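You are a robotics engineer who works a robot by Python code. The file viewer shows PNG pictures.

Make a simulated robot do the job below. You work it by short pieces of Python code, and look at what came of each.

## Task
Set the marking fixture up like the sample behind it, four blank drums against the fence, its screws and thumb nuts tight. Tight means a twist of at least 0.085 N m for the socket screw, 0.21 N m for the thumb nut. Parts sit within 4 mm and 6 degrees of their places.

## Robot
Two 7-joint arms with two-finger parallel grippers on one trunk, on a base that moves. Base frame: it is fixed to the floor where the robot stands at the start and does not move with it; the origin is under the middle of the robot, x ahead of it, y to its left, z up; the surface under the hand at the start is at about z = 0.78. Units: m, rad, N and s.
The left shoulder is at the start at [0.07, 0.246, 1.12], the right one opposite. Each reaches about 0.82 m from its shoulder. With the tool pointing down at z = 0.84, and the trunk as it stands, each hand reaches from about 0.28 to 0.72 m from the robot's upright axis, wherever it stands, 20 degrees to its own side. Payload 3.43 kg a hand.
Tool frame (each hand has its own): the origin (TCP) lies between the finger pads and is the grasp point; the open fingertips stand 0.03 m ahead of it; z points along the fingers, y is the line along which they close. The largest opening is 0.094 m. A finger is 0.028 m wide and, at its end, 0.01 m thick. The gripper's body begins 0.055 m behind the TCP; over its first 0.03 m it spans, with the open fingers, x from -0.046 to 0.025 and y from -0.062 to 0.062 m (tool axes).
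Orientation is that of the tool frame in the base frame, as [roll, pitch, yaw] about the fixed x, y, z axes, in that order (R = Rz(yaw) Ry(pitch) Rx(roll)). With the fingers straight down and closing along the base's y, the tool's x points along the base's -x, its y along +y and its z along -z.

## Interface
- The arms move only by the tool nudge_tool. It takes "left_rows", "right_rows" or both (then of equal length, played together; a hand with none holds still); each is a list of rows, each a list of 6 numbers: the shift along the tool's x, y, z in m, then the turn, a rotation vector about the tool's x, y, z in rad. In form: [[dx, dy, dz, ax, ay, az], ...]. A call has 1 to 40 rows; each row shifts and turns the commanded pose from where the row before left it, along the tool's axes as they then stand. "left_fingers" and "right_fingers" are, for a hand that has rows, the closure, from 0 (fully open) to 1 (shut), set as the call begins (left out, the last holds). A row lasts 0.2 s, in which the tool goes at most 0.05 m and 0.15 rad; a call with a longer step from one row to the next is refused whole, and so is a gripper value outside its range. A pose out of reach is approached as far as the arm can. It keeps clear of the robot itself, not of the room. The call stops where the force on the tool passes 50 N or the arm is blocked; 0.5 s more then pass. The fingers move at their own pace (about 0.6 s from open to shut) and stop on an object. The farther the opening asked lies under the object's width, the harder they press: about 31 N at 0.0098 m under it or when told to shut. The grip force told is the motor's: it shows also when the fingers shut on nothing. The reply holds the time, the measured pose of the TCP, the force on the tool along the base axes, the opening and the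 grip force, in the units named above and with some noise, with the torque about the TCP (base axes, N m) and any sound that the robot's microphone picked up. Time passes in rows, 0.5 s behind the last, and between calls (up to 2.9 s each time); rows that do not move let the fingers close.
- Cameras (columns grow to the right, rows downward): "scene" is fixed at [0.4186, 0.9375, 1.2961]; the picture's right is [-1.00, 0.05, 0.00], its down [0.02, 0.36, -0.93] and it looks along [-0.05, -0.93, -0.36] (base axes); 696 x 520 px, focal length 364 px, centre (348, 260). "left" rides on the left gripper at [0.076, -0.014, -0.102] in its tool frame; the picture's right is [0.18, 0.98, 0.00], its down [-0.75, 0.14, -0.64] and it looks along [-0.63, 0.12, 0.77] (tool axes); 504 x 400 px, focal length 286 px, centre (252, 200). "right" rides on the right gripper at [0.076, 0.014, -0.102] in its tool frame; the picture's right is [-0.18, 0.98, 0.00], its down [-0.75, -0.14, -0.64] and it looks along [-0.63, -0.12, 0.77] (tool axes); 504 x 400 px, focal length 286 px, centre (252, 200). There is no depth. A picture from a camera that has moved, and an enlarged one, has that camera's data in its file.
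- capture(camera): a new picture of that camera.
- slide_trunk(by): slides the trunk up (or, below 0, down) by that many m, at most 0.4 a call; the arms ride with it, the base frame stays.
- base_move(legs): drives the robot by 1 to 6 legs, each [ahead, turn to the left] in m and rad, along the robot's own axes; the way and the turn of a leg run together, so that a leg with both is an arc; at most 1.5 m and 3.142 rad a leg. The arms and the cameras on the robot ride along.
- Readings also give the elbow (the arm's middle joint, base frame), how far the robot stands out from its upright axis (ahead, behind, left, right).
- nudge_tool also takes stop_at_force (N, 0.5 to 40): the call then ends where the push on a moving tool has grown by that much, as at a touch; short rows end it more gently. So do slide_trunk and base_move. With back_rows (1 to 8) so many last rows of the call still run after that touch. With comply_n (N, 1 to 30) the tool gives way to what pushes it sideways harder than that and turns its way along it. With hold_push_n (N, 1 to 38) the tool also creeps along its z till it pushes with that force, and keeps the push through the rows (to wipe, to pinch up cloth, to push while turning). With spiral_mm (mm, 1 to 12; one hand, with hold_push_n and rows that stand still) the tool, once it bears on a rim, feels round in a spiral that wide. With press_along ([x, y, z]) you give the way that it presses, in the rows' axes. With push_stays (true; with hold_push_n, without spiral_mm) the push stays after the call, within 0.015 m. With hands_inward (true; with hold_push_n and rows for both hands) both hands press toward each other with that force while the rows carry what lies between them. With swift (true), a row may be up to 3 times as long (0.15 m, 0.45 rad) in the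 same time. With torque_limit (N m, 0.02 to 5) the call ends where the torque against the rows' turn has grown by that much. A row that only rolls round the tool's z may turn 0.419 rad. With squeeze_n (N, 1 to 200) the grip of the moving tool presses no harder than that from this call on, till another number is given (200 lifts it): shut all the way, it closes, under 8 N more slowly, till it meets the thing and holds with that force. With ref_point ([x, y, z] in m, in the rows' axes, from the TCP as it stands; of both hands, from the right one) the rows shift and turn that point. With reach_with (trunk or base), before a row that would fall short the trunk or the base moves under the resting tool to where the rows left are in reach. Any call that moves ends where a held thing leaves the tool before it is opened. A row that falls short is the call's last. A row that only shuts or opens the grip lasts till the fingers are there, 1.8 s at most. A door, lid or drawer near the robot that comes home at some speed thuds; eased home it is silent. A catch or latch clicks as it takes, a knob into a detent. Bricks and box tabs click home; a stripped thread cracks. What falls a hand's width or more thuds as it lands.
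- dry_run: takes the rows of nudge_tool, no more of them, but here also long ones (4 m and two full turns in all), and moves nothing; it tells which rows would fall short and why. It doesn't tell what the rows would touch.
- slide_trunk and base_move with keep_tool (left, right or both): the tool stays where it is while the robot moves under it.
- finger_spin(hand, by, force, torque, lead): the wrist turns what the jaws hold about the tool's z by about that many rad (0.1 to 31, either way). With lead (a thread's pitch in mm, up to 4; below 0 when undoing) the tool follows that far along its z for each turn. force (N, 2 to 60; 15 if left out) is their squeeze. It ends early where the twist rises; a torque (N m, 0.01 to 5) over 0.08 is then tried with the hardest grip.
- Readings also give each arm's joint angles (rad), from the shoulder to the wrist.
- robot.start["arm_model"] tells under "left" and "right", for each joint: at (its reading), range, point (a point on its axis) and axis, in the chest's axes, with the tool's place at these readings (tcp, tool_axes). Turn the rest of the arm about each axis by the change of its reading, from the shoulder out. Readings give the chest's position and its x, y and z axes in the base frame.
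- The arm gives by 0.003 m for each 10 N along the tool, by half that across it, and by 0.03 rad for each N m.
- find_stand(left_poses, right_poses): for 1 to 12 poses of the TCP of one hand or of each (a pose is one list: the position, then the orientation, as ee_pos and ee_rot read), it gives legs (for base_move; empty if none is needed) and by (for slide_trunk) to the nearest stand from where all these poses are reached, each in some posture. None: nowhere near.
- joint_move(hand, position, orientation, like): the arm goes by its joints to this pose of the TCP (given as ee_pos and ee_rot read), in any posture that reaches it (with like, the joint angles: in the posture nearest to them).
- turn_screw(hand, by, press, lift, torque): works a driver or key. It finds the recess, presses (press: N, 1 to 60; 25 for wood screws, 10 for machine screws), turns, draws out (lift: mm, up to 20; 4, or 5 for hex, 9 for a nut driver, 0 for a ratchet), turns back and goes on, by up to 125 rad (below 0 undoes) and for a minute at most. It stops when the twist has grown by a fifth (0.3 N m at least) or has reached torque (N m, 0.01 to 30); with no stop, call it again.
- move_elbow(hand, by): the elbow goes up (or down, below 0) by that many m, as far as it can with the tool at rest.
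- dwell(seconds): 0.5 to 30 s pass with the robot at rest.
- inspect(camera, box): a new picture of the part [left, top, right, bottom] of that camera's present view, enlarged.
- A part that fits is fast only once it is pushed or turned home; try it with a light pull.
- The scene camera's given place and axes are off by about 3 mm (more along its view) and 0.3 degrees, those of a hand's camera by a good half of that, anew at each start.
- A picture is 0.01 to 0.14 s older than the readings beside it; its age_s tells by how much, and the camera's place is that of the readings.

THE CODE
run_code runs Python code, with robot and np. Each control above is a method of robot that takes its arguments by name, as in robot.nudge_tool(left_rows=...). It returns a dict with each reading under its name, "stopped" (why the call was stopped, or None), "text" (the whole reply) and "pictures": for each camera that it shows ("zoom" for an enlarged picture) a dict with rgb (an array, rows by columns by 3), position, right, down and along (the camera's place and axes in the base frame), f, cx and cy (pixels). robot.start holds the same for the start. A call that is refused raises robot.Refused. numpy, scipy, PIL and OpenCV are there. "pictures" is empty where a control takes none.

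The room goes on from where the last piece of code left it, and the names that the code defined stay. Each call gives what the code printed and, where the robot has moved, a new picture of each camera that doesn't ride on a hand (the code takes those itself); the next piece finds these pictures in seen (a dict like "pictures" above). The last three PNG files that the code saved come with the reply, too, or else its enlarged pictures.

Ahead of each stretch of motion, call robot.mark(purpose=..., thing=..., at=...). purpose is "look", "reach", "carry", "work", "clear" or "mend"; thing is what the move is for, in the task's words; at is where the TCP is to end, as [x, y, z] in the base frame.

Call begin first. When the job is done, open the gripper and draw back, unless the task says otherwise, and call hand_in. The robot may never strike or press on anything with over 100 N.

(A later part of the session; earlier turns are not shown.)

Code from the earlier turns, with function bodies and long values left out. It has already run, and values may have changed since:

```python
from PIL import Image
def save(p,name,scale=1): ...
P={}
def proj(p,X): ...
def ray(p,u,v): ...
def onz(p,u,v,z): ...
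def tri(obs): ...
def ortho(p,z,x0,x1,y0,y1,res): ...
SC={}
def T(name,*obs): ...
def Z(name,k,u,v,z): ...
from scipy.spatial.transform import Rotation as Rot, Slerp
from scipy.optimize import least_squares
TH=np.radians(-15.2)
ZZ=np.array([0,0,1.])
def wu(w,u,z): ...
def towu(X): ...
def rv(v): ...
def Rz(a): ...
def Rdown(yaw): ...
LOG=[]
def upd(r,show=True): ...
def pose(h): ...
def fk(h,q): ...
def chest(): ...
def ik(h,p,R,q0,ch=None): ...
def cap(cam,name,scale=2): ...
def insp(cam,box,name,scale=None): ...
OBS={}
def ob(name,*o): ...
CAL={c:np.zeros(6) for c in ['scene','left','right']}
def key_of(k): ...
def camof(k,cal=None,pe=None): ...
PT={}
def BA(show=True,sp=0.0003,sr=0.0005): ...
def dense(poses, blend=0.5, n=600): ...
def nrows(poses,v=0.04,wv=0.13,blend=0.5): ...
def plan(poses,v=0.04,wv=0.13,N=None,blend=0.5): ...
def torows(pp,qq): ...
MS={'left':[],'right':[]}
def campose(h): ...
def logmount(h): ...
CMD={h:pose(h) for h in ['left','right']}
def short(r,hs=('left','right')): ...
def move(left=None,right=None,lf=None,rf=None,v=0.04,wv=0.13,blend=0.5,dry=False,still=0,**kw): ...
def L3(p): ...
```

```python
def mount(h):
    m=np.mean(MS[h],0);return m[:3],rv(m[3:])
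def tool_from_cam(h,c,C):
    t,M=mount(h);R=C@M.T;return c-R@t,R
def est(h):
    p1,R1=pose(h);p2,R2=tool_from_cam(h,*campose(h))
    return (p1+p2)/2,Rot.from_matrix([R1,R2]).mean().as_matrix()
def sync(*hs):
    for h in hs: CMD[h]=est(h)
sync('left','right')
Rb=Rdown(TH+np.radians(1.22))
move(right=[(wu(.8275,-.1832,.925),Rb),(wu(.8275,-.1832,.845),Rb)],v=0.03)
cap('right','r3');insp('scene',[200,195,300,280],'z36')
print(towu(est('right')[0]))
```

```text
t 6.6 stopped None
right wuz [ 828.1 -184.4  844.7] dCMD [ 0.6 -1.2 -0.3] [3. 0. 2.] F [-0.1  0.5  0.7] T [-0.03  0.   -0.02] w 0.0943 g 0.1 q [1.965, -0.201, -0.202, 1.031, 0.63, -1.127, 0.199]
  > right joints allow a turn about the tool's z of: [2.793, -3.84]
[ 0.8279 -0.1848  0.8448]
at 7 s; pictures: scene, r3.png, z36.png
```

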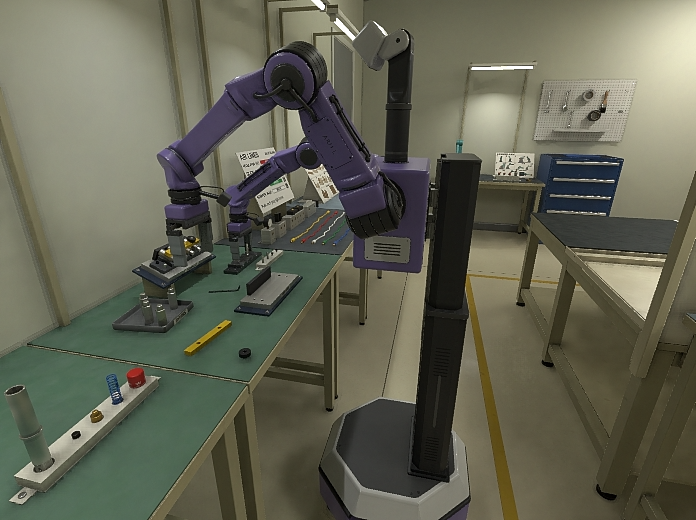

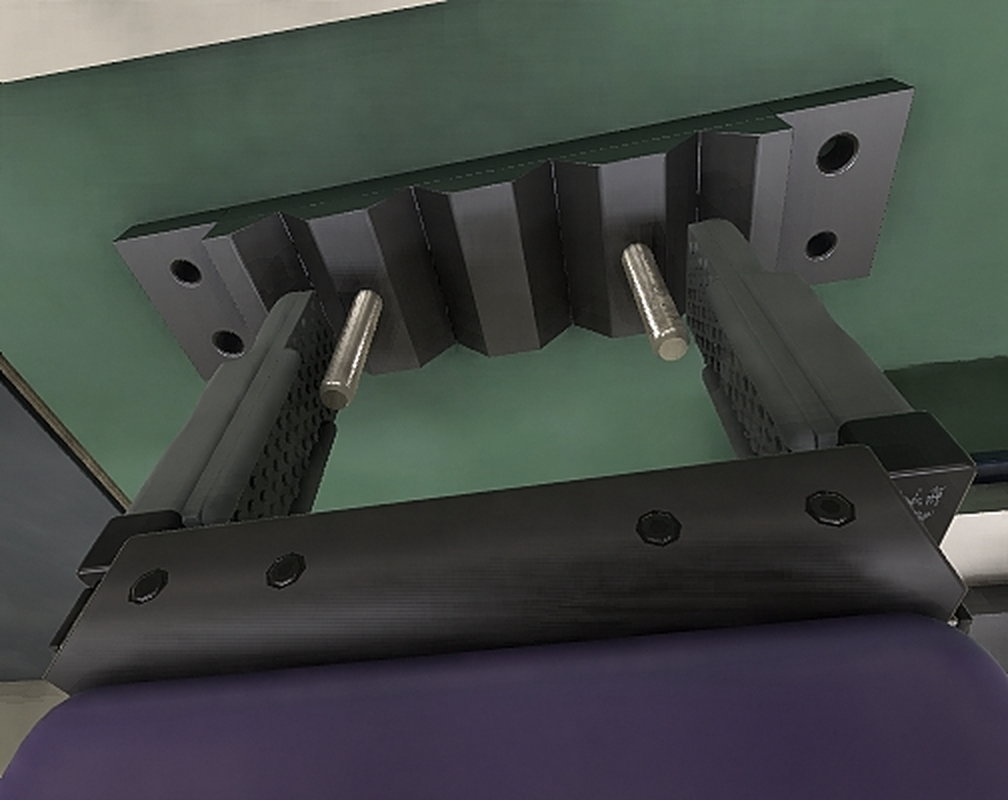

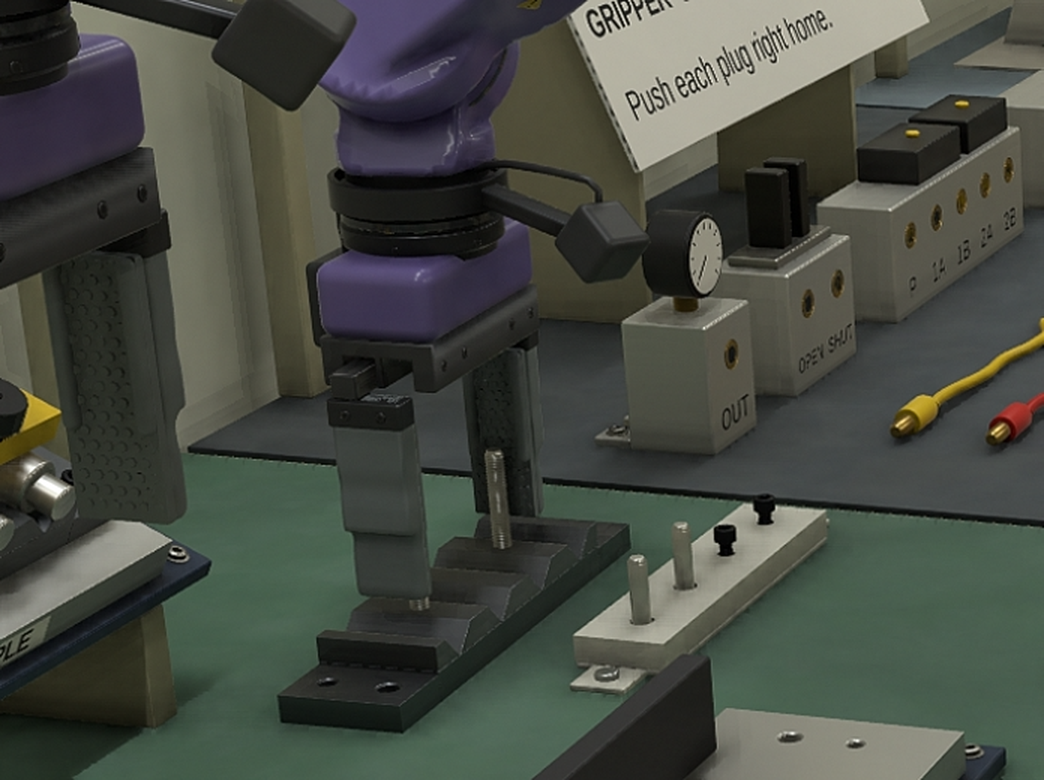

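```python
ob('bLb',('r3',838,153));ob('bLs',('r3',821,245));ob('bRs',('r3',185.5,272));ob('bRb',('r3',228,342.5))
ob('bLF',('r3',914,89));ob('bLB',('r3',871,276));ob('bRF',('r3',113,241));ob('studL',('r3',672,349));ob('studR',('r3',334,399));ob('stepT',('r3',794,127))
BA(show=['studL','studR','bLb','bRb','Lb','Rb'])
insp('right',[310,95,410,175],'z37');insp('right',[110,135,210,215],'z38')
p,R=est('right')
for sx in (1,-1):
    for sy in (1,-1):
        X=p+R@np.array([sx*.014,sy*.04715,.03]);print(sx,sy,proj(camof('z37'),X).round(0),proj(camof('z38'),X).round(0))
```

```text
rms 0.6695786122529515
scene [ 0.79  2.1   4.27  2.48  3.37 -5.41] sd [1.84 2.07 2.03 1.41 1.23 1.72]
left [-1.25  0.25 -1.32 -2.71  2.23  3.7 ] sd [1.14 1.06 1.57 1.75 1.44 1.33]
right [ 1.67  0.25  0.18  1.3  -0.43  1.68] sd [1.04 1.05 1.53 1.12 1.17 1.33]
left [0.511 0.011 1.205] [-0.31  0.04 -0.06  0.05  0.27  0.12]
left [0.659 0.119 1.123] [-0.07  0.14 -0.54  0.05  0.24  0.19]
left [ 0.687 -0.149  1.204] [ 0.37 -0.33  0.81 -0.07 -0.65 -0.36]
right [ 0.346 -0.375  1.213] [ 0.29  0.02  0.03  0.8  -0.43 -1.36]
right [ 0.428 -0.478  1.213] [-0.18  0.09 -0.12 -0.3   0.53  1.01]
right [ 0.651 -0.375  1.077] [-0.23 -0.61 -0.28 -0.25  0.19 -0.09]
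right [ 0.68  -0.364  0.948] [ 0.16  0.64  0.43  0.06 -0.09  0.15]
Lb [604.9 131.1 803.9] sd [1.1 1.1 1.6] [1.0, 0.9, 1.4]
Rb [628.5 -54.6 804.3] sd [1.1 1.1 1.6] [0.3, 0.8, 0.6]
bLb [812.5 -91.3 792. ] sd [1.1 1.  1.6] [1.0, 0.9, 0.2, 0.6, 0.6, 1.1, 0.5]
bRb [ 842.4 -276.4  791.8] sd [1.1 1.  1.7] [1.1, 0.6, 0.8, 0.3, 0.4]
studL [ 826.7 -145.9  848. ] sd [1.1 1.  1.6] [0.6, 0.5, 0.9, 1.4]
studR [ 828.2 -221.7  848. ] sd [1.1 1.  1.6] [0.8, 1.4, 2.1, 0.8, 0.9, 0.1]
1 1 [289. 139.] [2289. -261.]
1 -1 [-1564.   465.] [436.  65.]
-1 1 [286. 633.] [2286.  233.]
-1 -1 [-1370.   891.] [630. 491.]
at 7 s; pictures: z37.png, z38.png
```

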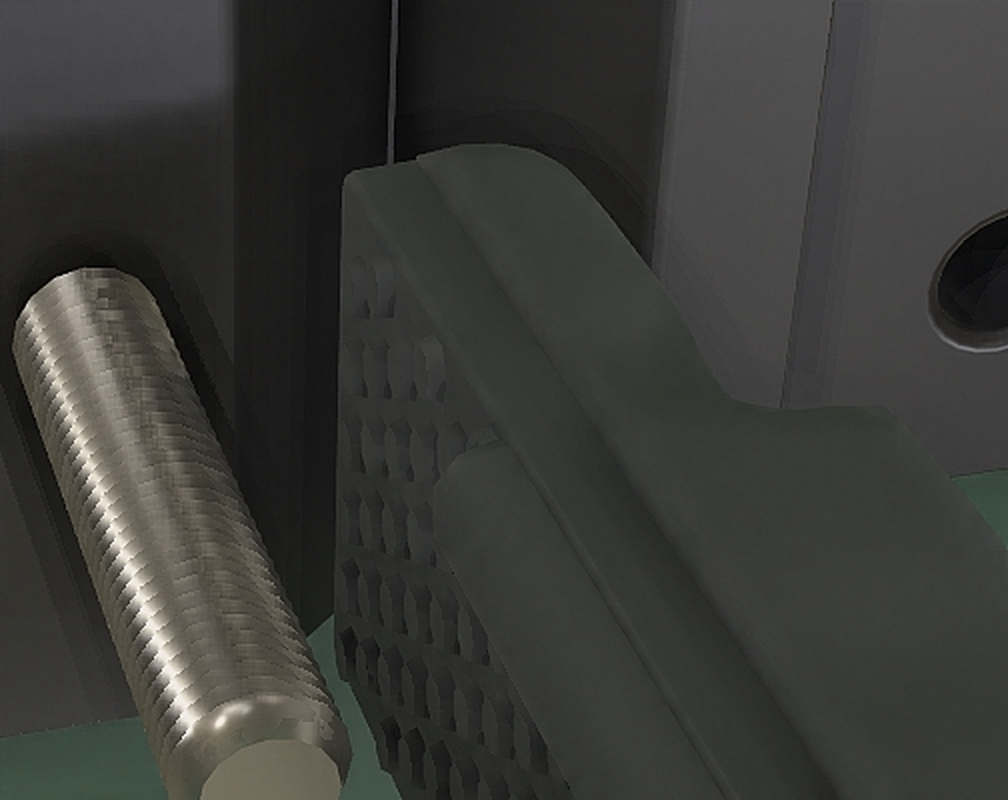

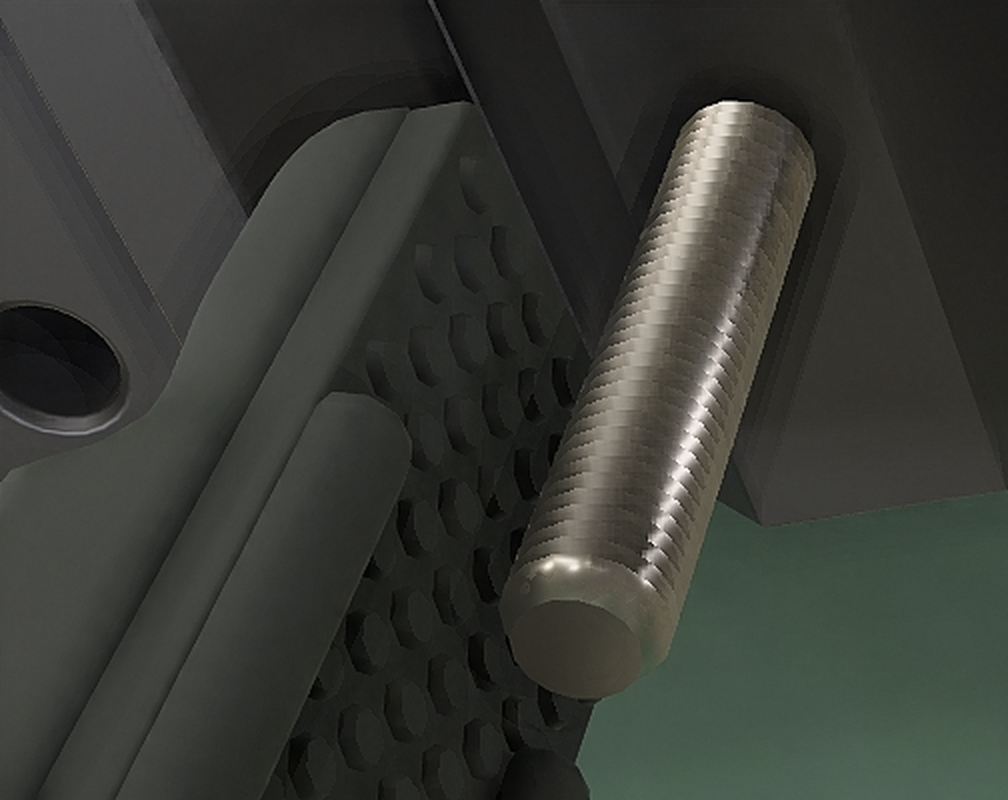

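```python
insp('left',[110,100,210,180],'z39');insp('left',[300,135,400,215],'z40')
im=P['z38']['rgb'];Image.fromarray(np.clip(im.astype(float)*2.2,0,255).astype(np.uint8)).resize((1008,800),Image.LANCZOS).save('t.png')
```

```text
at 7 s; pictures: z39.png, z40.png, t.png
```

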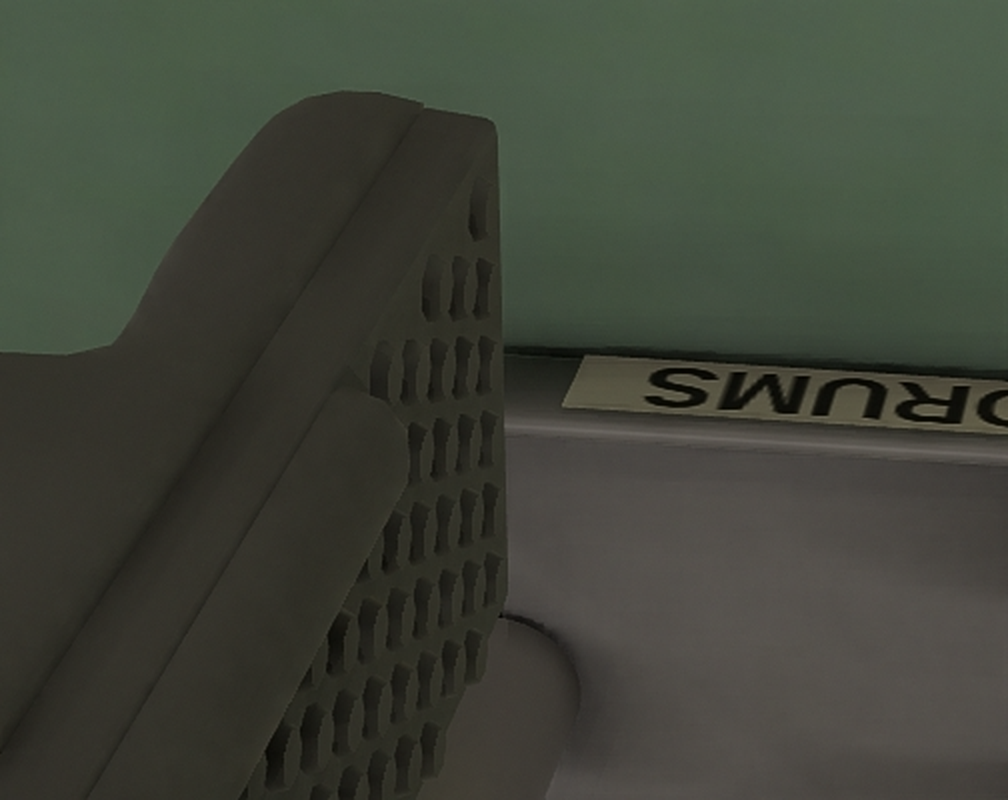

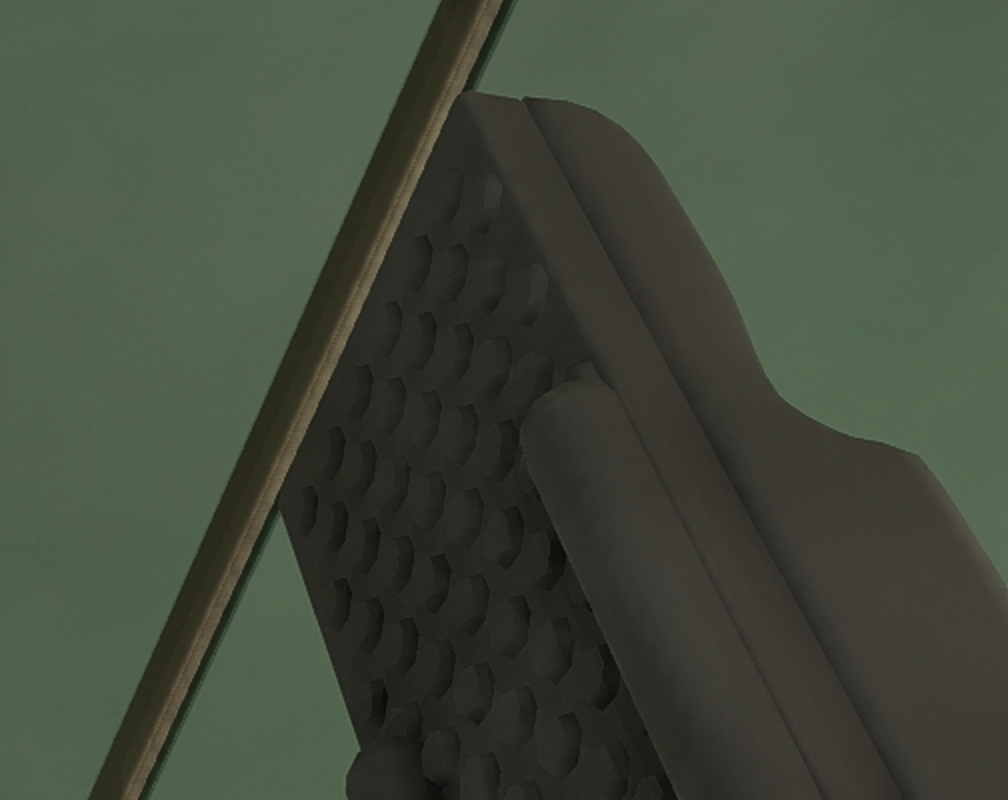

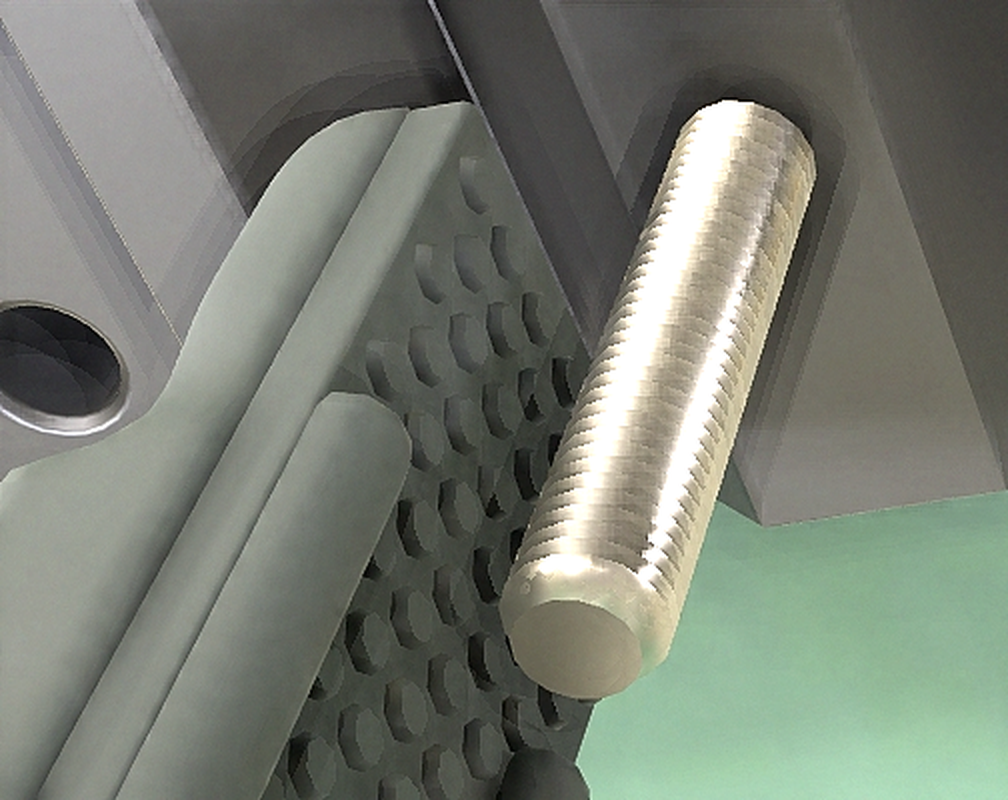

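```python
FO={'right':[('z37',343,172,1,1),('z37',336,670,-1,1),('z38',474,100,1,-1),('r2',350,372,-1,-1)],
    'left':[('z39',496,120,1,-1),('z39',508,606,-1,-1),('z40',460,90,1,1),('z40',277,505,-1,1)]}
WID={'left':0.094,'right':0.0943}
NOM={'left':np.array([.076,-.014,-.102]),'right':np.array([.076,.014,-.102])}
def camtool(k,t,M):
    p=P[k];s=SC[k];return dict(position=t,right=M[:,0],down=M[:,1],along=M[:,2],f=p['f']*s,cx=p['cx']*s,cy=p['cy']*s,rgb=p['rgb'])
def ff(x,show=False):
    out=[];a,g,zt=x[12:]
    for i,h in enumerate(['left','right']):
        t0,M0=mount(h);M0=M0@rv(CAL[h][3:]);t=NOM[h]+x[6*i:6*i+3];M=M0@rv(x[6*i+3:6*i+6])
        for k,u,v,sx,sy in FO[h]:
            e=proj(camtool(k,t,M),[sx*a,sy*(WID[h]/2+g),zt])-[u,v];out.append(e/(4 if k!='r2' else 1.5))
            if show:print(k,e.round(1))
        out+= [x[6*i:6*i+3]/0.002,x[6*i+3:6*i+6]/0.002]
    out.append([(a-.014)/.0007,g/.0007,(zt-.03)/.0007]);return np.concatenate(out)
s=least_squares(ff,np.r_[np.zeros(12),.014,0,.03],x_scale=1e-3);ff(s.x,True);print((s.x*1000).round(2))
for i,h in enumerate(['left','right']):
    t0,M0=mount(h);print(h,'finger fit',(NOM[h]+s.x[6*i:6*i+3])*1000,'BA',(t0+M0@CAL[h][:3])*1000,'reported',t0*1000)
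```

```text
z39 [ 0.4 -0.2]
z39 [0.3 0.6]
z40 [ 1.4 -2.5]
z40 [-2.4  2.2]
z37 [1.5 3.6]
z37 [-1.3 -6.7]
z38 [-2.1 -0.3]
r2 [1.3 2. ]
[ 0.8  -0.28  0.38  0.   -0.08  0.    0.36  0.42  0.55  0.28 -0.02 -1.17 13.83  0.11 29.89]
left finger fit [  76.8015  -14.2792 -101.6241] BA [  77.2648  -13.577  -104.135 ] reported [  76.8506  -12.2293 -102.9646]
right finger fit [  76.3567   14.4163 -101.4488] BA [  74.9828   16.0819 -102.762 ] reported [  75.5909   14.5008 -102.7441]
at 7 s; pictures: none, as the robot has not moved
```

```python
print(P['z33']['position'],P['z39']['position'],P['z33']['along'],P['z39']['along'],P['z33']['right'],P['z39']['right'])
print([ (l['left_ee_pos'],l['left_ee_rot']) for l in LOG[1:]])
TM={h:(NOM[h]+s.x[6*i:6*i+3],mount(h)[1]@rv(CAL[h][3:])@rv(s.x[6*i+3:6*i+6])) for i,h in enumerate(['left','right'])}
def toolof(k):
    c=camof(k);C=np.stack([c['right'],c['down'],c['along']],1);t,M=TM[P[k]['cam']];R=C@M.T;return c['position']-R@t,R
p,R=toolof('r3');print('tool',towu(p),'studs in tool',R.T@(PT['studL']-p),R.T@(PT['studR']-p))
def grip(h,f,n=1,**kw):
    r=upd(robot.nudge_tool(**{h+'_rows':[[0.]*6]*n,h+'_fingers':float(f)},**kw),False);short(r,[h]);logmount(h);return r
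grip('right',1.0)
cap('right','r4')
```

```text
[0.6591 0.1191 1.1231] [0.6585 0.1191 1.123 ] [ 0.6403 -0.0553 -0.7661] [ 0.6401 -0.0523 -0.7665] [ 0.0834  0.9965 -0.0022] [0.083  0.9965 0.0013]
[([0.7365, 0.1096, 1.0196], [-3.139, 0.0, 2.873]), ([0.7363, 0.1094, 1.0197], [-3.141, 0.0, 2.875])]
tool [ 0.829  -0.1827  0.8466] studs in tool [ 0.0015  0.0369 -0.0013] [ 0.0017 -0.0389 -0.0015]
t 7.6 stopped None
right wuz [ 827.9 -184.9  844.5] dCMD [ 0.4 -1.7 -0.5] [1. 0. 2.] F [ 0.3 -2.5  0.2] T [ 0.06 -0.04 -0.01] w 0.0833 g 31.2 q [1.965, -0.201, -0.202, 1.031, 0.63, -1.127, 0.199]
  > right joints allow a turn about the tool's z of: [2.793, -3.84]
at 8 s; pictures: scene, r4.png
```

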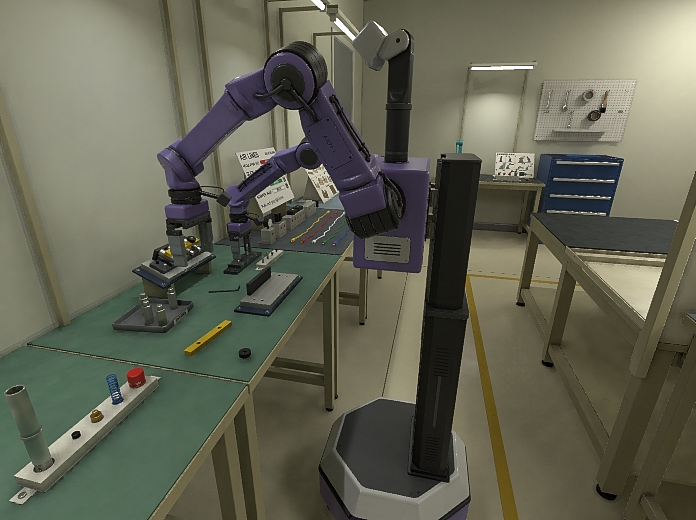

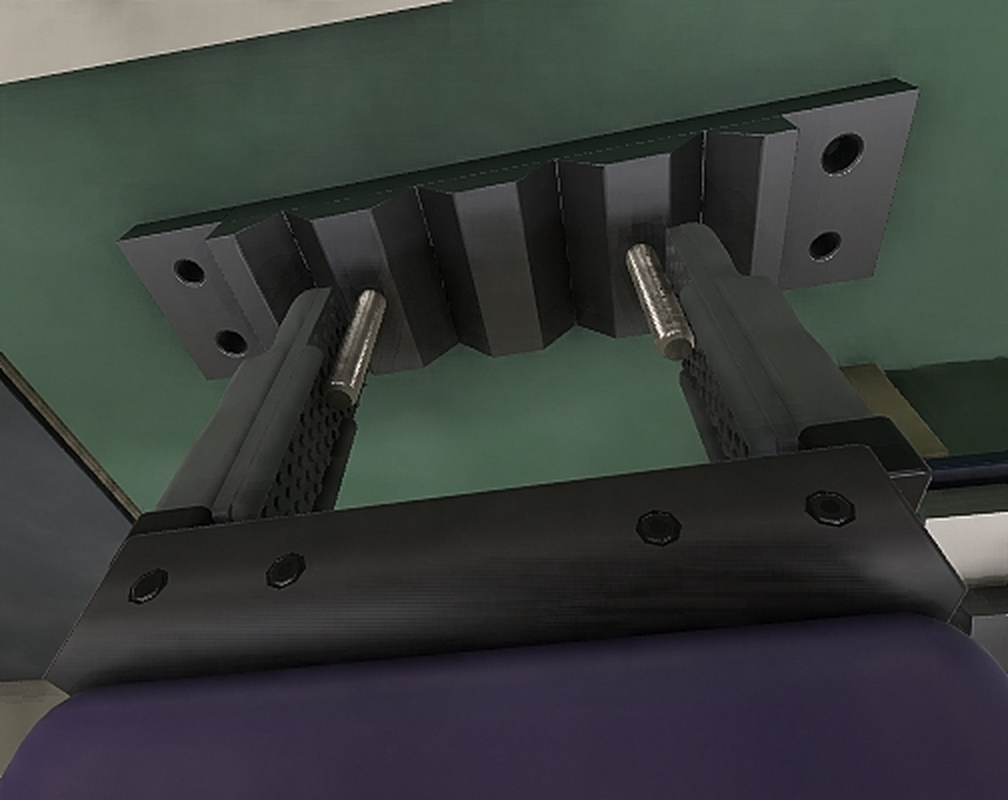

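```python
sync('right')
p0,R0=CMD['right'];Rf=Rdown(TH-np.radians(0.7))
robot.mark(purpose='carry',thing='V-block onto the marking fixture',at=L3(wu(.617,.038,.868)))
path=[(p0+0.095*ZZ,R0),(wu(.612,.0375,.94),Rf),(wu(.615,.0375,.885),Rf)]
move(right=path,dry=True)
move(right=path,v=0.03,blend=0.35,still=2)
cap('right','r5');insp('scene',[222,255,312,322.5],'z41')
```

```text
13 every row is in reach
t 12.2 stopped None
right wuz [614.3  39.2 884.3] dCMD [-0.7  1.7 -0.7] [ 1. -0.  2.] F [ -0.2   0.7 -15.8] T [-0.03 -0.06 -0.02] w 0.0834 g 31.2 q [2.449, -0.243, 0.606, 1.789, -0.14, -0.787, 1.1]
  > right joints allow a turn about the tool's z of: [0.175, -5.061]
at 12 s; pictures: scene, r5.png, z41.png
```

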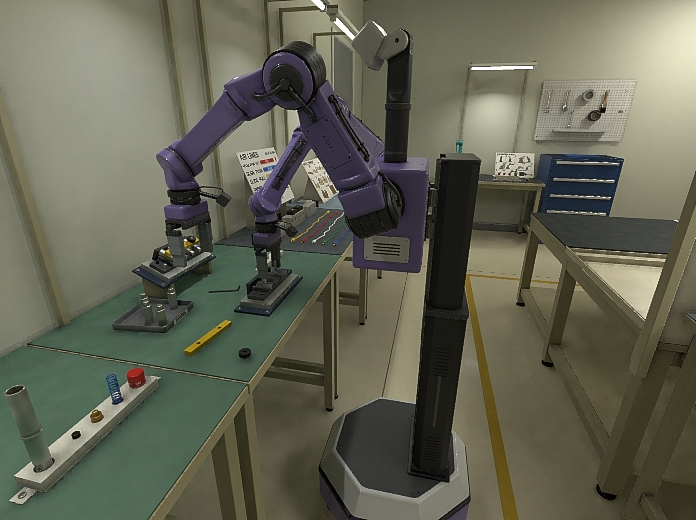

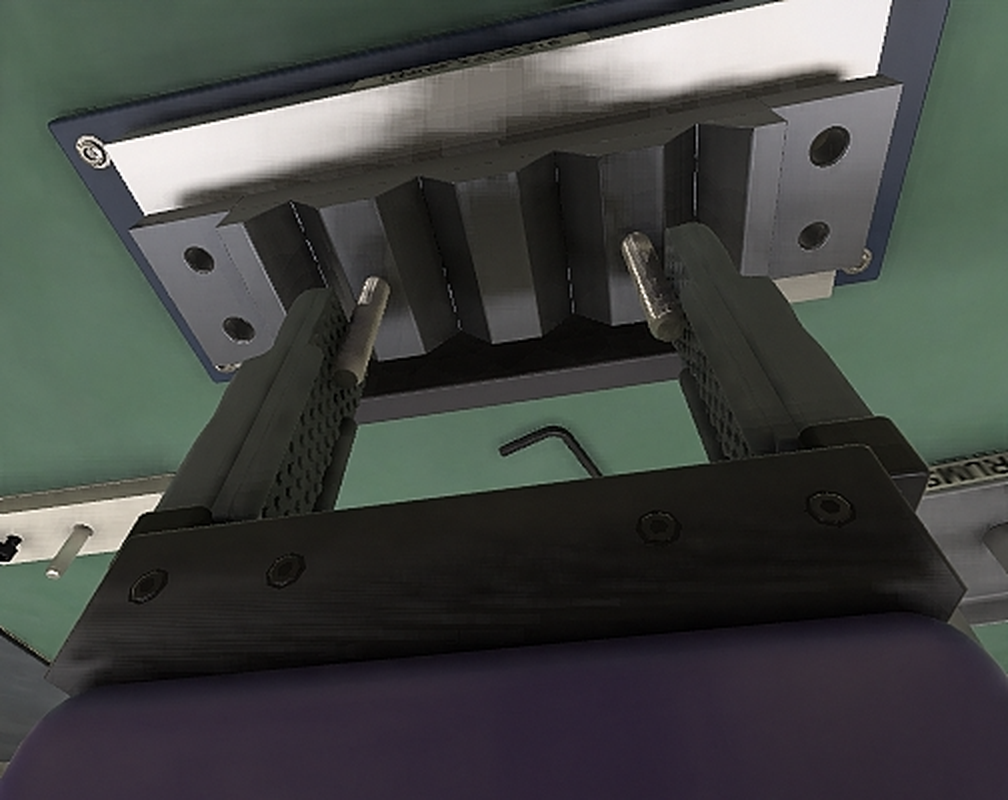

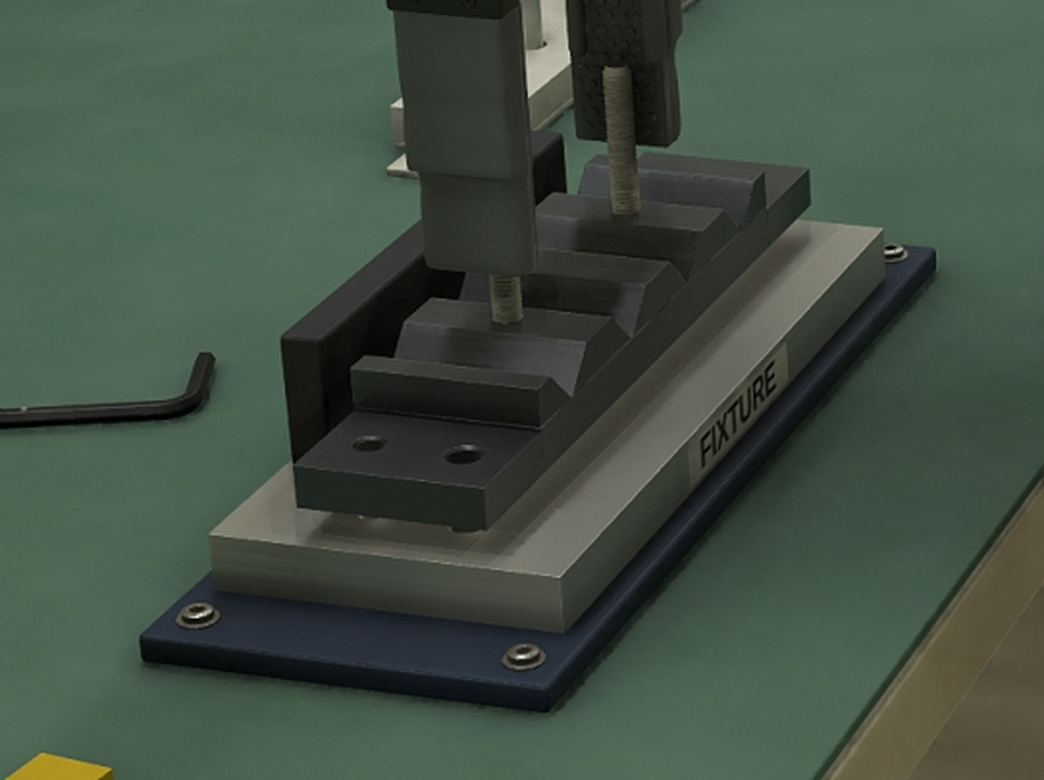

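```python
insp('right',[20,50,190,185],'z42');insp('right',[330,0,504,160],'z43')
insp('scene',[230,283,290,328],'z44')
```

```text
at 12 s; pictures: z42.png, z43.png, z44.png
```

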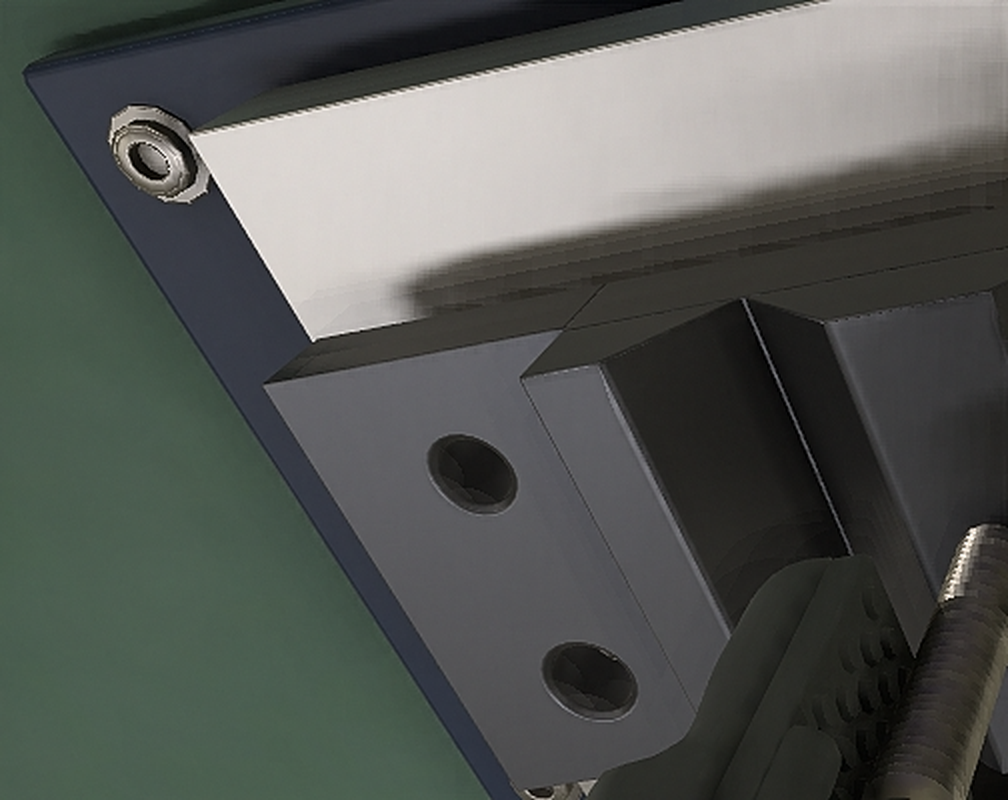

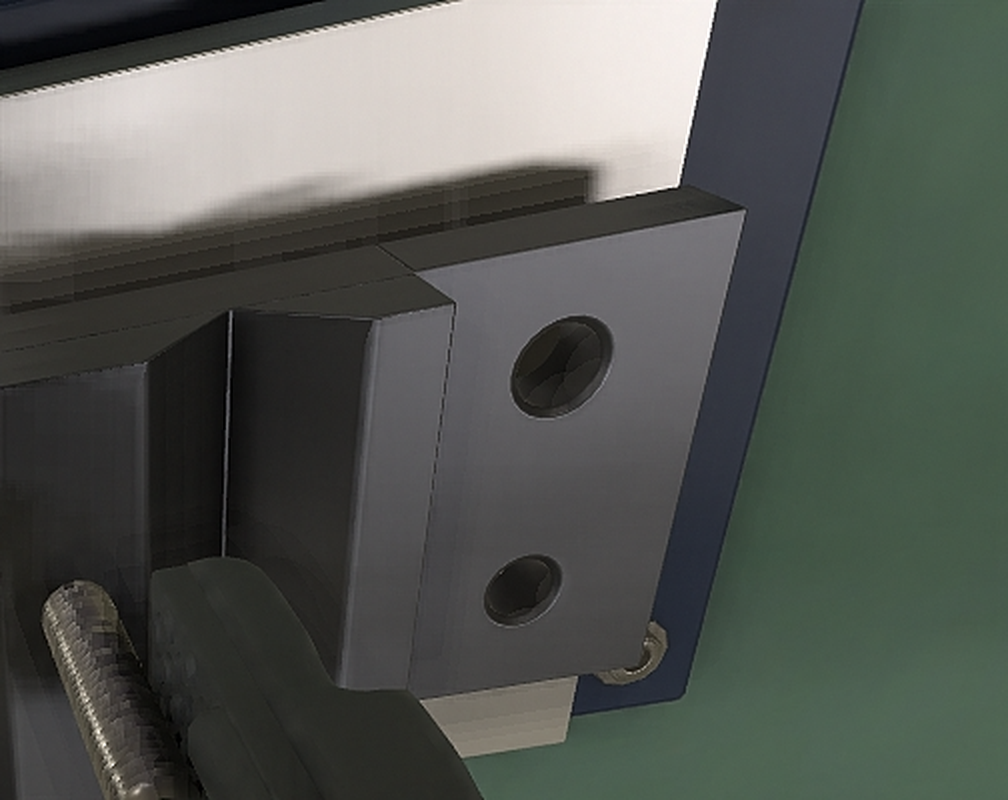

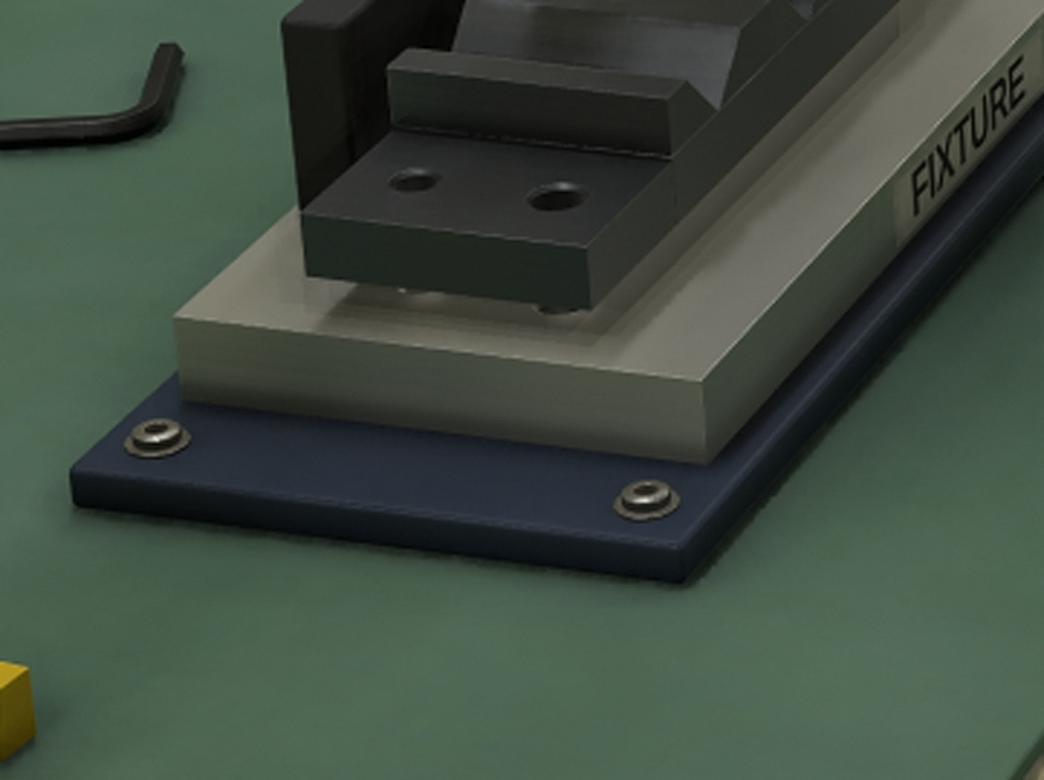

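```python
from scipy.sparse import lil_matrix
SH=dict(hw=.0131,hu=.0927,pw=.0475,pu=.114,bw=.0258,bu=.1086,ft=.011,su=.0757,sh=.012,du=.038,dh=.056,fw=.0338,fu=.074,fh=.037,fth=.010)
def modelpt(n,S):
    g=S
    return {'Ls':(g['hw'],g['hu'],0),'Lb':(-g['hw'],g['hu'],0),'Rb':(g['hw'],-g['hu'],0),'Rs':(-g['hw'],-g['hu'],0),
     'pLF':(-g['pw'],g['pu'],0),'pLB':(g['pw'],g['pu'],0),'pRF':(-g['pw'],-g['pu'],0),'pRB':(g['pw'],-g['pu'],0),
     'fLF':(g['fw'],g['fu'],g['fh']),'fRF':(g['fw'],-g['fu'],g['fh']),'fLB':(g['fw']+g['fth'],g['fu'],g['fh']),'fRB':(g['fw']+g['fth'],-g['fu'],g['fh']),'fbLF':(g['fw'],g['fu'],0),
     'bLs':(g['hw'],g['hu'],g['ft']),'bLb':(-g['hw'],g['hu'],g['ft']),'bRb':(g['hw'],-g['hu'],g['ft']),'bRs':(-g['hw'],-g['hu'],g['ft']),
     'bLF':(-g['bw'],g['bu'],g['ft']),'bLB':(g['bw'],g['bu'],g['ft']),'bRF':(-g['bw'],-g['bu'],g['ft']),'bRB':(g['bw'],-g['bu'],g['ft']),
     'bLFb':(-g['bw'],g['bu'],0),'bLBb':(g['bw'],g['bu'],0),'bRFb':(-g['bw'],-g['bu'],0),
     'stepT':(-g['bw'],g['su'],g['ft']+g['sh']),'stepTR':(-g['bw'],-g['su'],g['ft']+g['sh']),'stepTB':(g['bw'],g['su'],g['ft']+g['sh']),
     'studL':(0,g['du'],g['ft']+g['dh']),'studR':(0,-g['du'],g['ft']+g['dh'])}[n]
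BODY={'fix':np.array([.6167,.0389,.8043,0,0,-.012]),'blk0':np.array([.8275,-.1835,.781,0,0,.021]),'blk1':np.array([.615,.039,.815,0,0,-.012])}
FLAT={'fix','blk0'}
for n in ['Ls','Lb','Rb','Rs','pLF','pLB','pRF','fLF','fRF','fLB','fbLF']: OBS['fix:'+n]=OBS.pop(n)
for n in ['bLs','bLb','bRb','bRs','bLF','bLB','bRF','bRB','bLFb','stepT','studL','studR']: OBS['blk0:'+n]=OBS.pop(n)
RW=Rz(TH)
def bodypt(name,S=None,B=None):
    b,n=name.split(':');x=(B or BODY)[b];return RW@(x[:3]+rv(x[3:])@np.array(modelpt(n,S or SH)))
TOOL={}  # fitted tool poses per capture
def prior_tool(k):
    p=P[k];h=p['cam'];C=Rot.from_matrix(np.stack([p['right'],p['down'],p['along']],1)).as_matrix()
    p2,R2=tool_from_cam(h,p['position'],C);p1,R1=p['tool']
    return (p1+p2)/2,Rot.from_matrix([R1,R2]).mean().as_matrix()
def mkcam(k,pos,C):
    p=P[k];s=SC[k];return dict(position=pos,right=C[:,0],down=C[:,1],along=C[:,2],f=p['f']*s,cx=p['cx']*s,cy=p['cy']*s,rgb=p['rgb'])
C0=Rot.from_matrix(np.stack([P['s0'][a] for a in ('right','down','along')],1)).as_matrix()
def scene_pose(cal): return P['s0']['position']+C0@cal[:3],C0@rv(cal[3:])
def toolof(k): return TOOL.get(key_of(k)) or prior_tool(k)
def camof(k):
    h=P[k]['cam']
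    if h=='scene': return mkcam(k,*scene_pose(CAL['scene']))
    p,R=toolof(k);t,M=TM[h];return mkcam(k,p+R@t,R@M)
FSH=np.array([.0138,0.0001,.0299])
def BA(show=(),sp=0.0005,sr=0.001):
    global FSH
    free=[n for n in OBS if ':' not in n and len({key_of(o[0]) for o in OBS[n]})>1];mod=[n for n in OBS if ':' in n];names=free+mod
    ims=sorted({o[0] for n in names for o in OBS[n]})
    keys={}
    for k in ims:
        if P[k]['cam']!='scene': keys.setdefault(key_of(k),k)
    kl=list(keys);pri=[prior_tool(keys[k]) for k in kl]
    bl=list(BODY);sl=list(SH);mt={h:mount(h) for h in ('left','right')}
    parts=[CAL['scene']]+[np.r_[TM[h][0],Rot.from_matrix(mt[h][1].T@TM[h][1]).as_rotvec()] for h in ('left','right')]+[FSH,np.array([SH[s] for s in sl]),np.concatenate([BODY[b] for b in bl]),
        np.concatenate([np.r_[toolof(keys[k])[0]-pr[0],Rot.from_matrix(toolof(keys[k])[1]@pr[1].T).as_rotvec()] for k,pr in zip(kl,pri)]),
        np.ravel([PT[n] if n in PT else tri([(camof(k),u,v) for k,u,v in OBS[n]])[0] for n in free])]
    off=np.cumsum([0]+[len(a) for a in parts]);x0=np.concatenate(parts);S0=parts[4].copy()
    by={k:[(i,o[1],o[2]) for i,n in enumerate(names) for o in OBS[n] if o[0]==k] for k in ims}
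    by={k:(np.array([a[0] for a in v]),np.array([a[1:] for a in v],float),kl.index(key_of(k)) if P[k]['cam']!='scene' else -1) for k,v in by.items()}
    def unpack(x):
        a=[x[off[i]:off[i+1]] for i in range(len(parts))]
        tm={h:(a[1+i][:3],mt[h][1]@rv(a[1+i][3:])) for i,h in enumerate(('left','right'))}
        pe=a[6].reshape(-1,6);Rs=Rot.from_rotvec(pe[:,3:]).as_matrix()
        tl=[(pr[0]+e[:3],Q@pr[1]) for pr,e,Q in zip(pri,pe,Rs)]
        return a,tm,tl,dict(zip(sl,a[4])),dict(zip(bl,a[5].reshape(-1,6)))
    def f(x):
        a,tm,tl,S,B=unpack(x);BR={b:rv(B[b][3:]) for b in B}
        X=np.vstack([a[7].reshape(-1,3),[RW@(B[n.split(':')[0]][:3]+BR[n.split(':')[0]]@np.array(modelpt(n.split(':')[1],S))) for n in mod]]);out=[]
        sc=scene_pose(a[0])
        for k in ims:
            idx,uv,j=by[k]
            if j<0:c=mkcam(k,*sc)
            else: t,M=tm[P[k]['cam']];c=mkcam(k,tl[j][0]+tl[j][1]@t,tl[j][1]@M)
            d=np.linalg.norm(X[idx]-c['position'],axis=1);sig=np.sqrt(0.8+(0.00008*c['f']/d)**2)
            out.append(((proj(c,X[idx])-uv)/sig[:,None]).ravel())
        out.append(a[0]/np.r_[0.003,0.003,0.006,[0.005]*3])
        for i,h in enumerate(('left','right')):
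            out+=[(a[1+i][:3]-mt[h][0])/0.002,a[1+i][3:]/0.003]
            for k,u,v,sx,sy in FO[h]: out.append((proj(mkcam(k,*tm[h]),[sx*a[3][0],sy*(WID[h]/2+a[3][1]),a[3][2]])-[u,v])/(4 if k!='r2' else 1.5))
        out+=[(a[3]-[.014,0,.03])/.0005,(a[4]-S0)/0.005,(a[6].reshape(-1,6)/np.r_[[sp]*3,[sr]*3]).ravel()]
        for b in B: out.append(B[b][3:5]/(0.0003 if b in FLAT else 0.2))
        for b in B:
            if b in ONFIX: out.append([(B[b][2]-B['fix'][2])/0.00005])
        return np.concatenate(out)
    s=least_squares(f,x0,x_scale=1e-3,loss='soft_l1',f_scale=2.0,max_nfev=12)
    a,tm,tl,S,B=unpack(s.x);CAL['scene']=a[0];TM.update(tm);FSH=a[3];SH.update(S);BODY.update(B);TOOL.update(dict(zip(kl,tl)))
    for n,X in zip(free,a[7].reshape(-1,3)):PT[n]=X
    for n in mod:PT[n]=bodypt(n)
    print('rms',np.sqrt(np.mean(s.fun**2)).round(2),'scene',(a[0]*1e3).round(1),'L',(a[1]*1e3).round(1),'R',(a[2]*1e3).round(1),'fing',(a[3]*1e3).round(1))
    print({k:round(v*1e3,1) for k,v in SH.items()})
    for b in BODY:print(b,(BODY[b]*1e3).round(2))
    for n in names:
        e=[round(float(np.linalg.norm(proj(camof(k),PT[n])-[u,v])),1) for k,u,v in OBS[n]]
        if n in show or max(e)>3.5:print(n,(towu(PT[n])*1e3).round(1),dict(zip([o[0] for o in OBS[n]],e)))
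    return a
ONFIX=set()
ob('fix:pRF',('z42',191,132),('z41',883,228));ob('fix:pLB',('z43',566,741),('z44',174,318));ob('fix:pLF',('z44',703,380))
ob('blk1:bRF',('z42',263,384),('z41',809,169));ob('blk1:bRs',('z42',472.5,474));ob('blk1:bRb',('z42',590,682));ob('blk1:stepTR',('z42',521,377))
ob('blk1:bLF',('z43',746,210),('z44',587,246));ob('blk1:bLFb',('z43',691,185),('z44',592,310));ob('blk1:bLb',('z43',562,367),('z44',557,196));ob('blk1:bLs',('z43',523,591),('z44',414,180))
ob('blk1:stepT',('z43',456,302),('z44',669,99));ob('blk1:bLB',('z44',301,211));ob('blk1:bLBb',('z44',305,275));ob('blk1:stepTB',('z44',388,69))
ob('keyS',('r5',502,452));ob('pin1',('r5',54,574))
import time;t=time.time();a=BA(show=['pin1','pin2','scr1','scr2','nut','dA','keyT']);print(time.time()-t)
print((a[6].reshape(-1,6)*1e3).round(1))
```

```text
rms 3.51 scene [ 0.5  3.   3.9  3.2  4.5 -5.5] L [  77.2  -14.1 -103.6   -1.9    1.     3.8] R [  76.6   14.3 -103.     1.3    0.5    0.9] fing [13.8  0.3 28.8]
{'hw': np.float64(13.0), 'hu': np.float64(93.0), 'pw': np.float64(47.8), 'pu': np.float64(113.6), 'bw': np.float64(25.8), 'bu': np.float64(108.8), 'ft': np.float64(11.5), 'su': np.float64(75.8), 'sh': np.float64(11.7), 'du': np.float64(38.0), 'dh': np.float64(56.1), 'fw': np.float64(34.2), 'fu': np.float64(74.2), 'fh': np.float64(37.2), 'fth': np.float64(10.3)}
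fix [615.75  37.64 803.74  -0.08  -0.06 -11.9 ]
blk0 [ 826.69 -184.83  780.17    0.16    0.     21.36]
blk1 [614.12  38.78 812.16   2.04  -0.9  -15.18]
pin1 [ 742.4 -176.2  823. ] {'z5': 0.4, 'z28': 1.5, 'z16': 1.4, 'r5': 72.3}
pin2 [ 741.8 -218.   822.7] {'z5': 0.1, 'z16': 0.1}
scr1 [ 741.3 -260.1  806.8] {'z17': 1.5, 'z28': 2.4, 'z16': 0.6, 'z32': 0.4}
scr2 [ 740.7 -301.9  807. ] {'z17': 0.7, 'z28': 0.6, 'z16': 0.4, 'z32': 0.7}
nut [541.3 364.1 794.9] {'z18': 0.2, 'z9': 0.8}
dA [849.5 199.6 847.5] {'z3': 1.4, 'z13': 1.5, 'z20': 0.7, 'z26': 1.3}
keyT [815.2  76.4 782.4] {'z2': 0.8, 'z29': 0.3, 'z26': 0.4, 'z34': 0.6}
fix:fbLF [650.8 111.4 803.7] {'z2': 2.5, 'z6': 1.8, 'z12': 4.0}
6.532495021820068
[[ 0.6  0.7  0.3 -0.3 -0.  -0.2]
 [ 0.8 -0.6  0.4  0.9 -0.   0.9]
 [ 0.2  0.2  0.5  1.1 -0.4 -1.3]
 [-0.8  0.2  0.2 -0.1 -0.1 -0.4]
 [ 0.  -0.2  1.   0.4 -0.2 -0.3]
 [ 0.7  0.1 -0.4 -1.1  0.2  0.3]
 [-0.  -0.2 -0.4  0.1 -0.  -0.1]
 [-0.2  0.8 -0.4  0.   0.3  0.4]]
at 12 s; pictures: none, as the robot has not moved
```

```python
OBS['pin1']=[o for o in OBS['pin1'] if o[0]!='r5'];ob('pin2',('r5',54,574));a=BA(show=['pin1','pin2'])
def rel(h,steps,f=None,still=0,**kw):
    # steps: list of (dw,du,dz[,rw,ru,rz]) in bench axes, mm / mrad
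    p,R=est(h);pp=[p];qq=[R]
    for s_ in steps:
        s_=np.r_[s_,np.zeros(6-len(s_))]/1000
        pp.append(pp[-1]+RW@s_[:3]);qq.append(rv(RW@s_[3:])@qq[-1])
    rows=torows(np.array(pp),Rot.from_matrix(np.array(qq)))+[[0.]*6]*still
    a={h+'_rows':rows}
    if f is not None:a[h+'_fingers']=float(f)
    r=upd(robot.nudge_tool(**a,**kw),False);CMD[h]=(pp[-1],qq[-1]);short(r,[h]);logmount(h);sync(h);return r
d=(BODY['fix']-BODY['blk1'])*1e3;print(d)
rel('right',[(d[0]/2,d[1]/2,-2,0,0,d[5]/2)]*2+[(0,0,-1.2)]*6,stop_at_force=8)
cap('right','r6');insp('right',[20,50,190,185],'z45');insp('right',[330,0,504,160],'z46');insp('scene',[230,283,290,328],'z47')
```

```text
rms 0.78 scene [ 0.1  3.7  4.   2.9  5.  -6.3] L [  77.   -14.1 -102.5   -0.9    0.7    4. ] R [  76.6   14.6 -101.7    0.7   -1.     0.9] fing [13.9  0.3 29.8]
{'hw': np.float64(13.0), 'hu': np.float64(93.0), 'pw': np.float64(47.8), 'pu': np.float64(113.7), 'bw': np.float64(25.8), 'bu': np.float64(108.8), 'ft': np.float64(11.5), 'su': np.float64(75.9), 'sh': np.float64(11.7), 'du': np.float64(38.0), 'dh': np.float64(56.1), 'fw': np.float64(34.3), 'fu': np.float64(74.2), 'fh': np.float64(37.2), 'fth': np.float64(10.4)}
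fix [615.62  37.21 802.34  -0.11  -0.03 -12.41]
blk0 [ 826.58 -185.3   778.6     0.09    0.02   21.06]
blk1 [613.91  38.45 810.92   0.55  -1.34 -16.45]
pin1 [ 742.2 -176.5  821.4] {'z5': 0.8, 'z28': 1.3, 'z16': 0.4}
pin2 [ 741.7 -218.3  821.2] {'z5': 0.2, 'z16': 0.5, 'r5': 1.3}
fix:fbLF [650.8 111.  802.3] {'z2': 2.3, 'z6': 1.6, 'z12': 3.9}
[ 1.7128 -1.2445 -8.5851 -0.6588  1.3115  4.043 ]
t 14.1 stopped None
right wuz [616.6  36.9 875.9] dCMD [ 0.3 -1.   3.1] [-1.  1.  5.] F [ -0.7  -1.  -10.8] T [ 0.37 -0.11  0.05] w 0.0834 g 30.9 q [2.426, -0.251, 0.593, 1.782, -0.15, -0.771, 1.087]
  > right joints allow a turn about the tool's z of: [0.0, -5.061]
at 14 s; pictures: scene, z45.png, z46.png, z47.png
```

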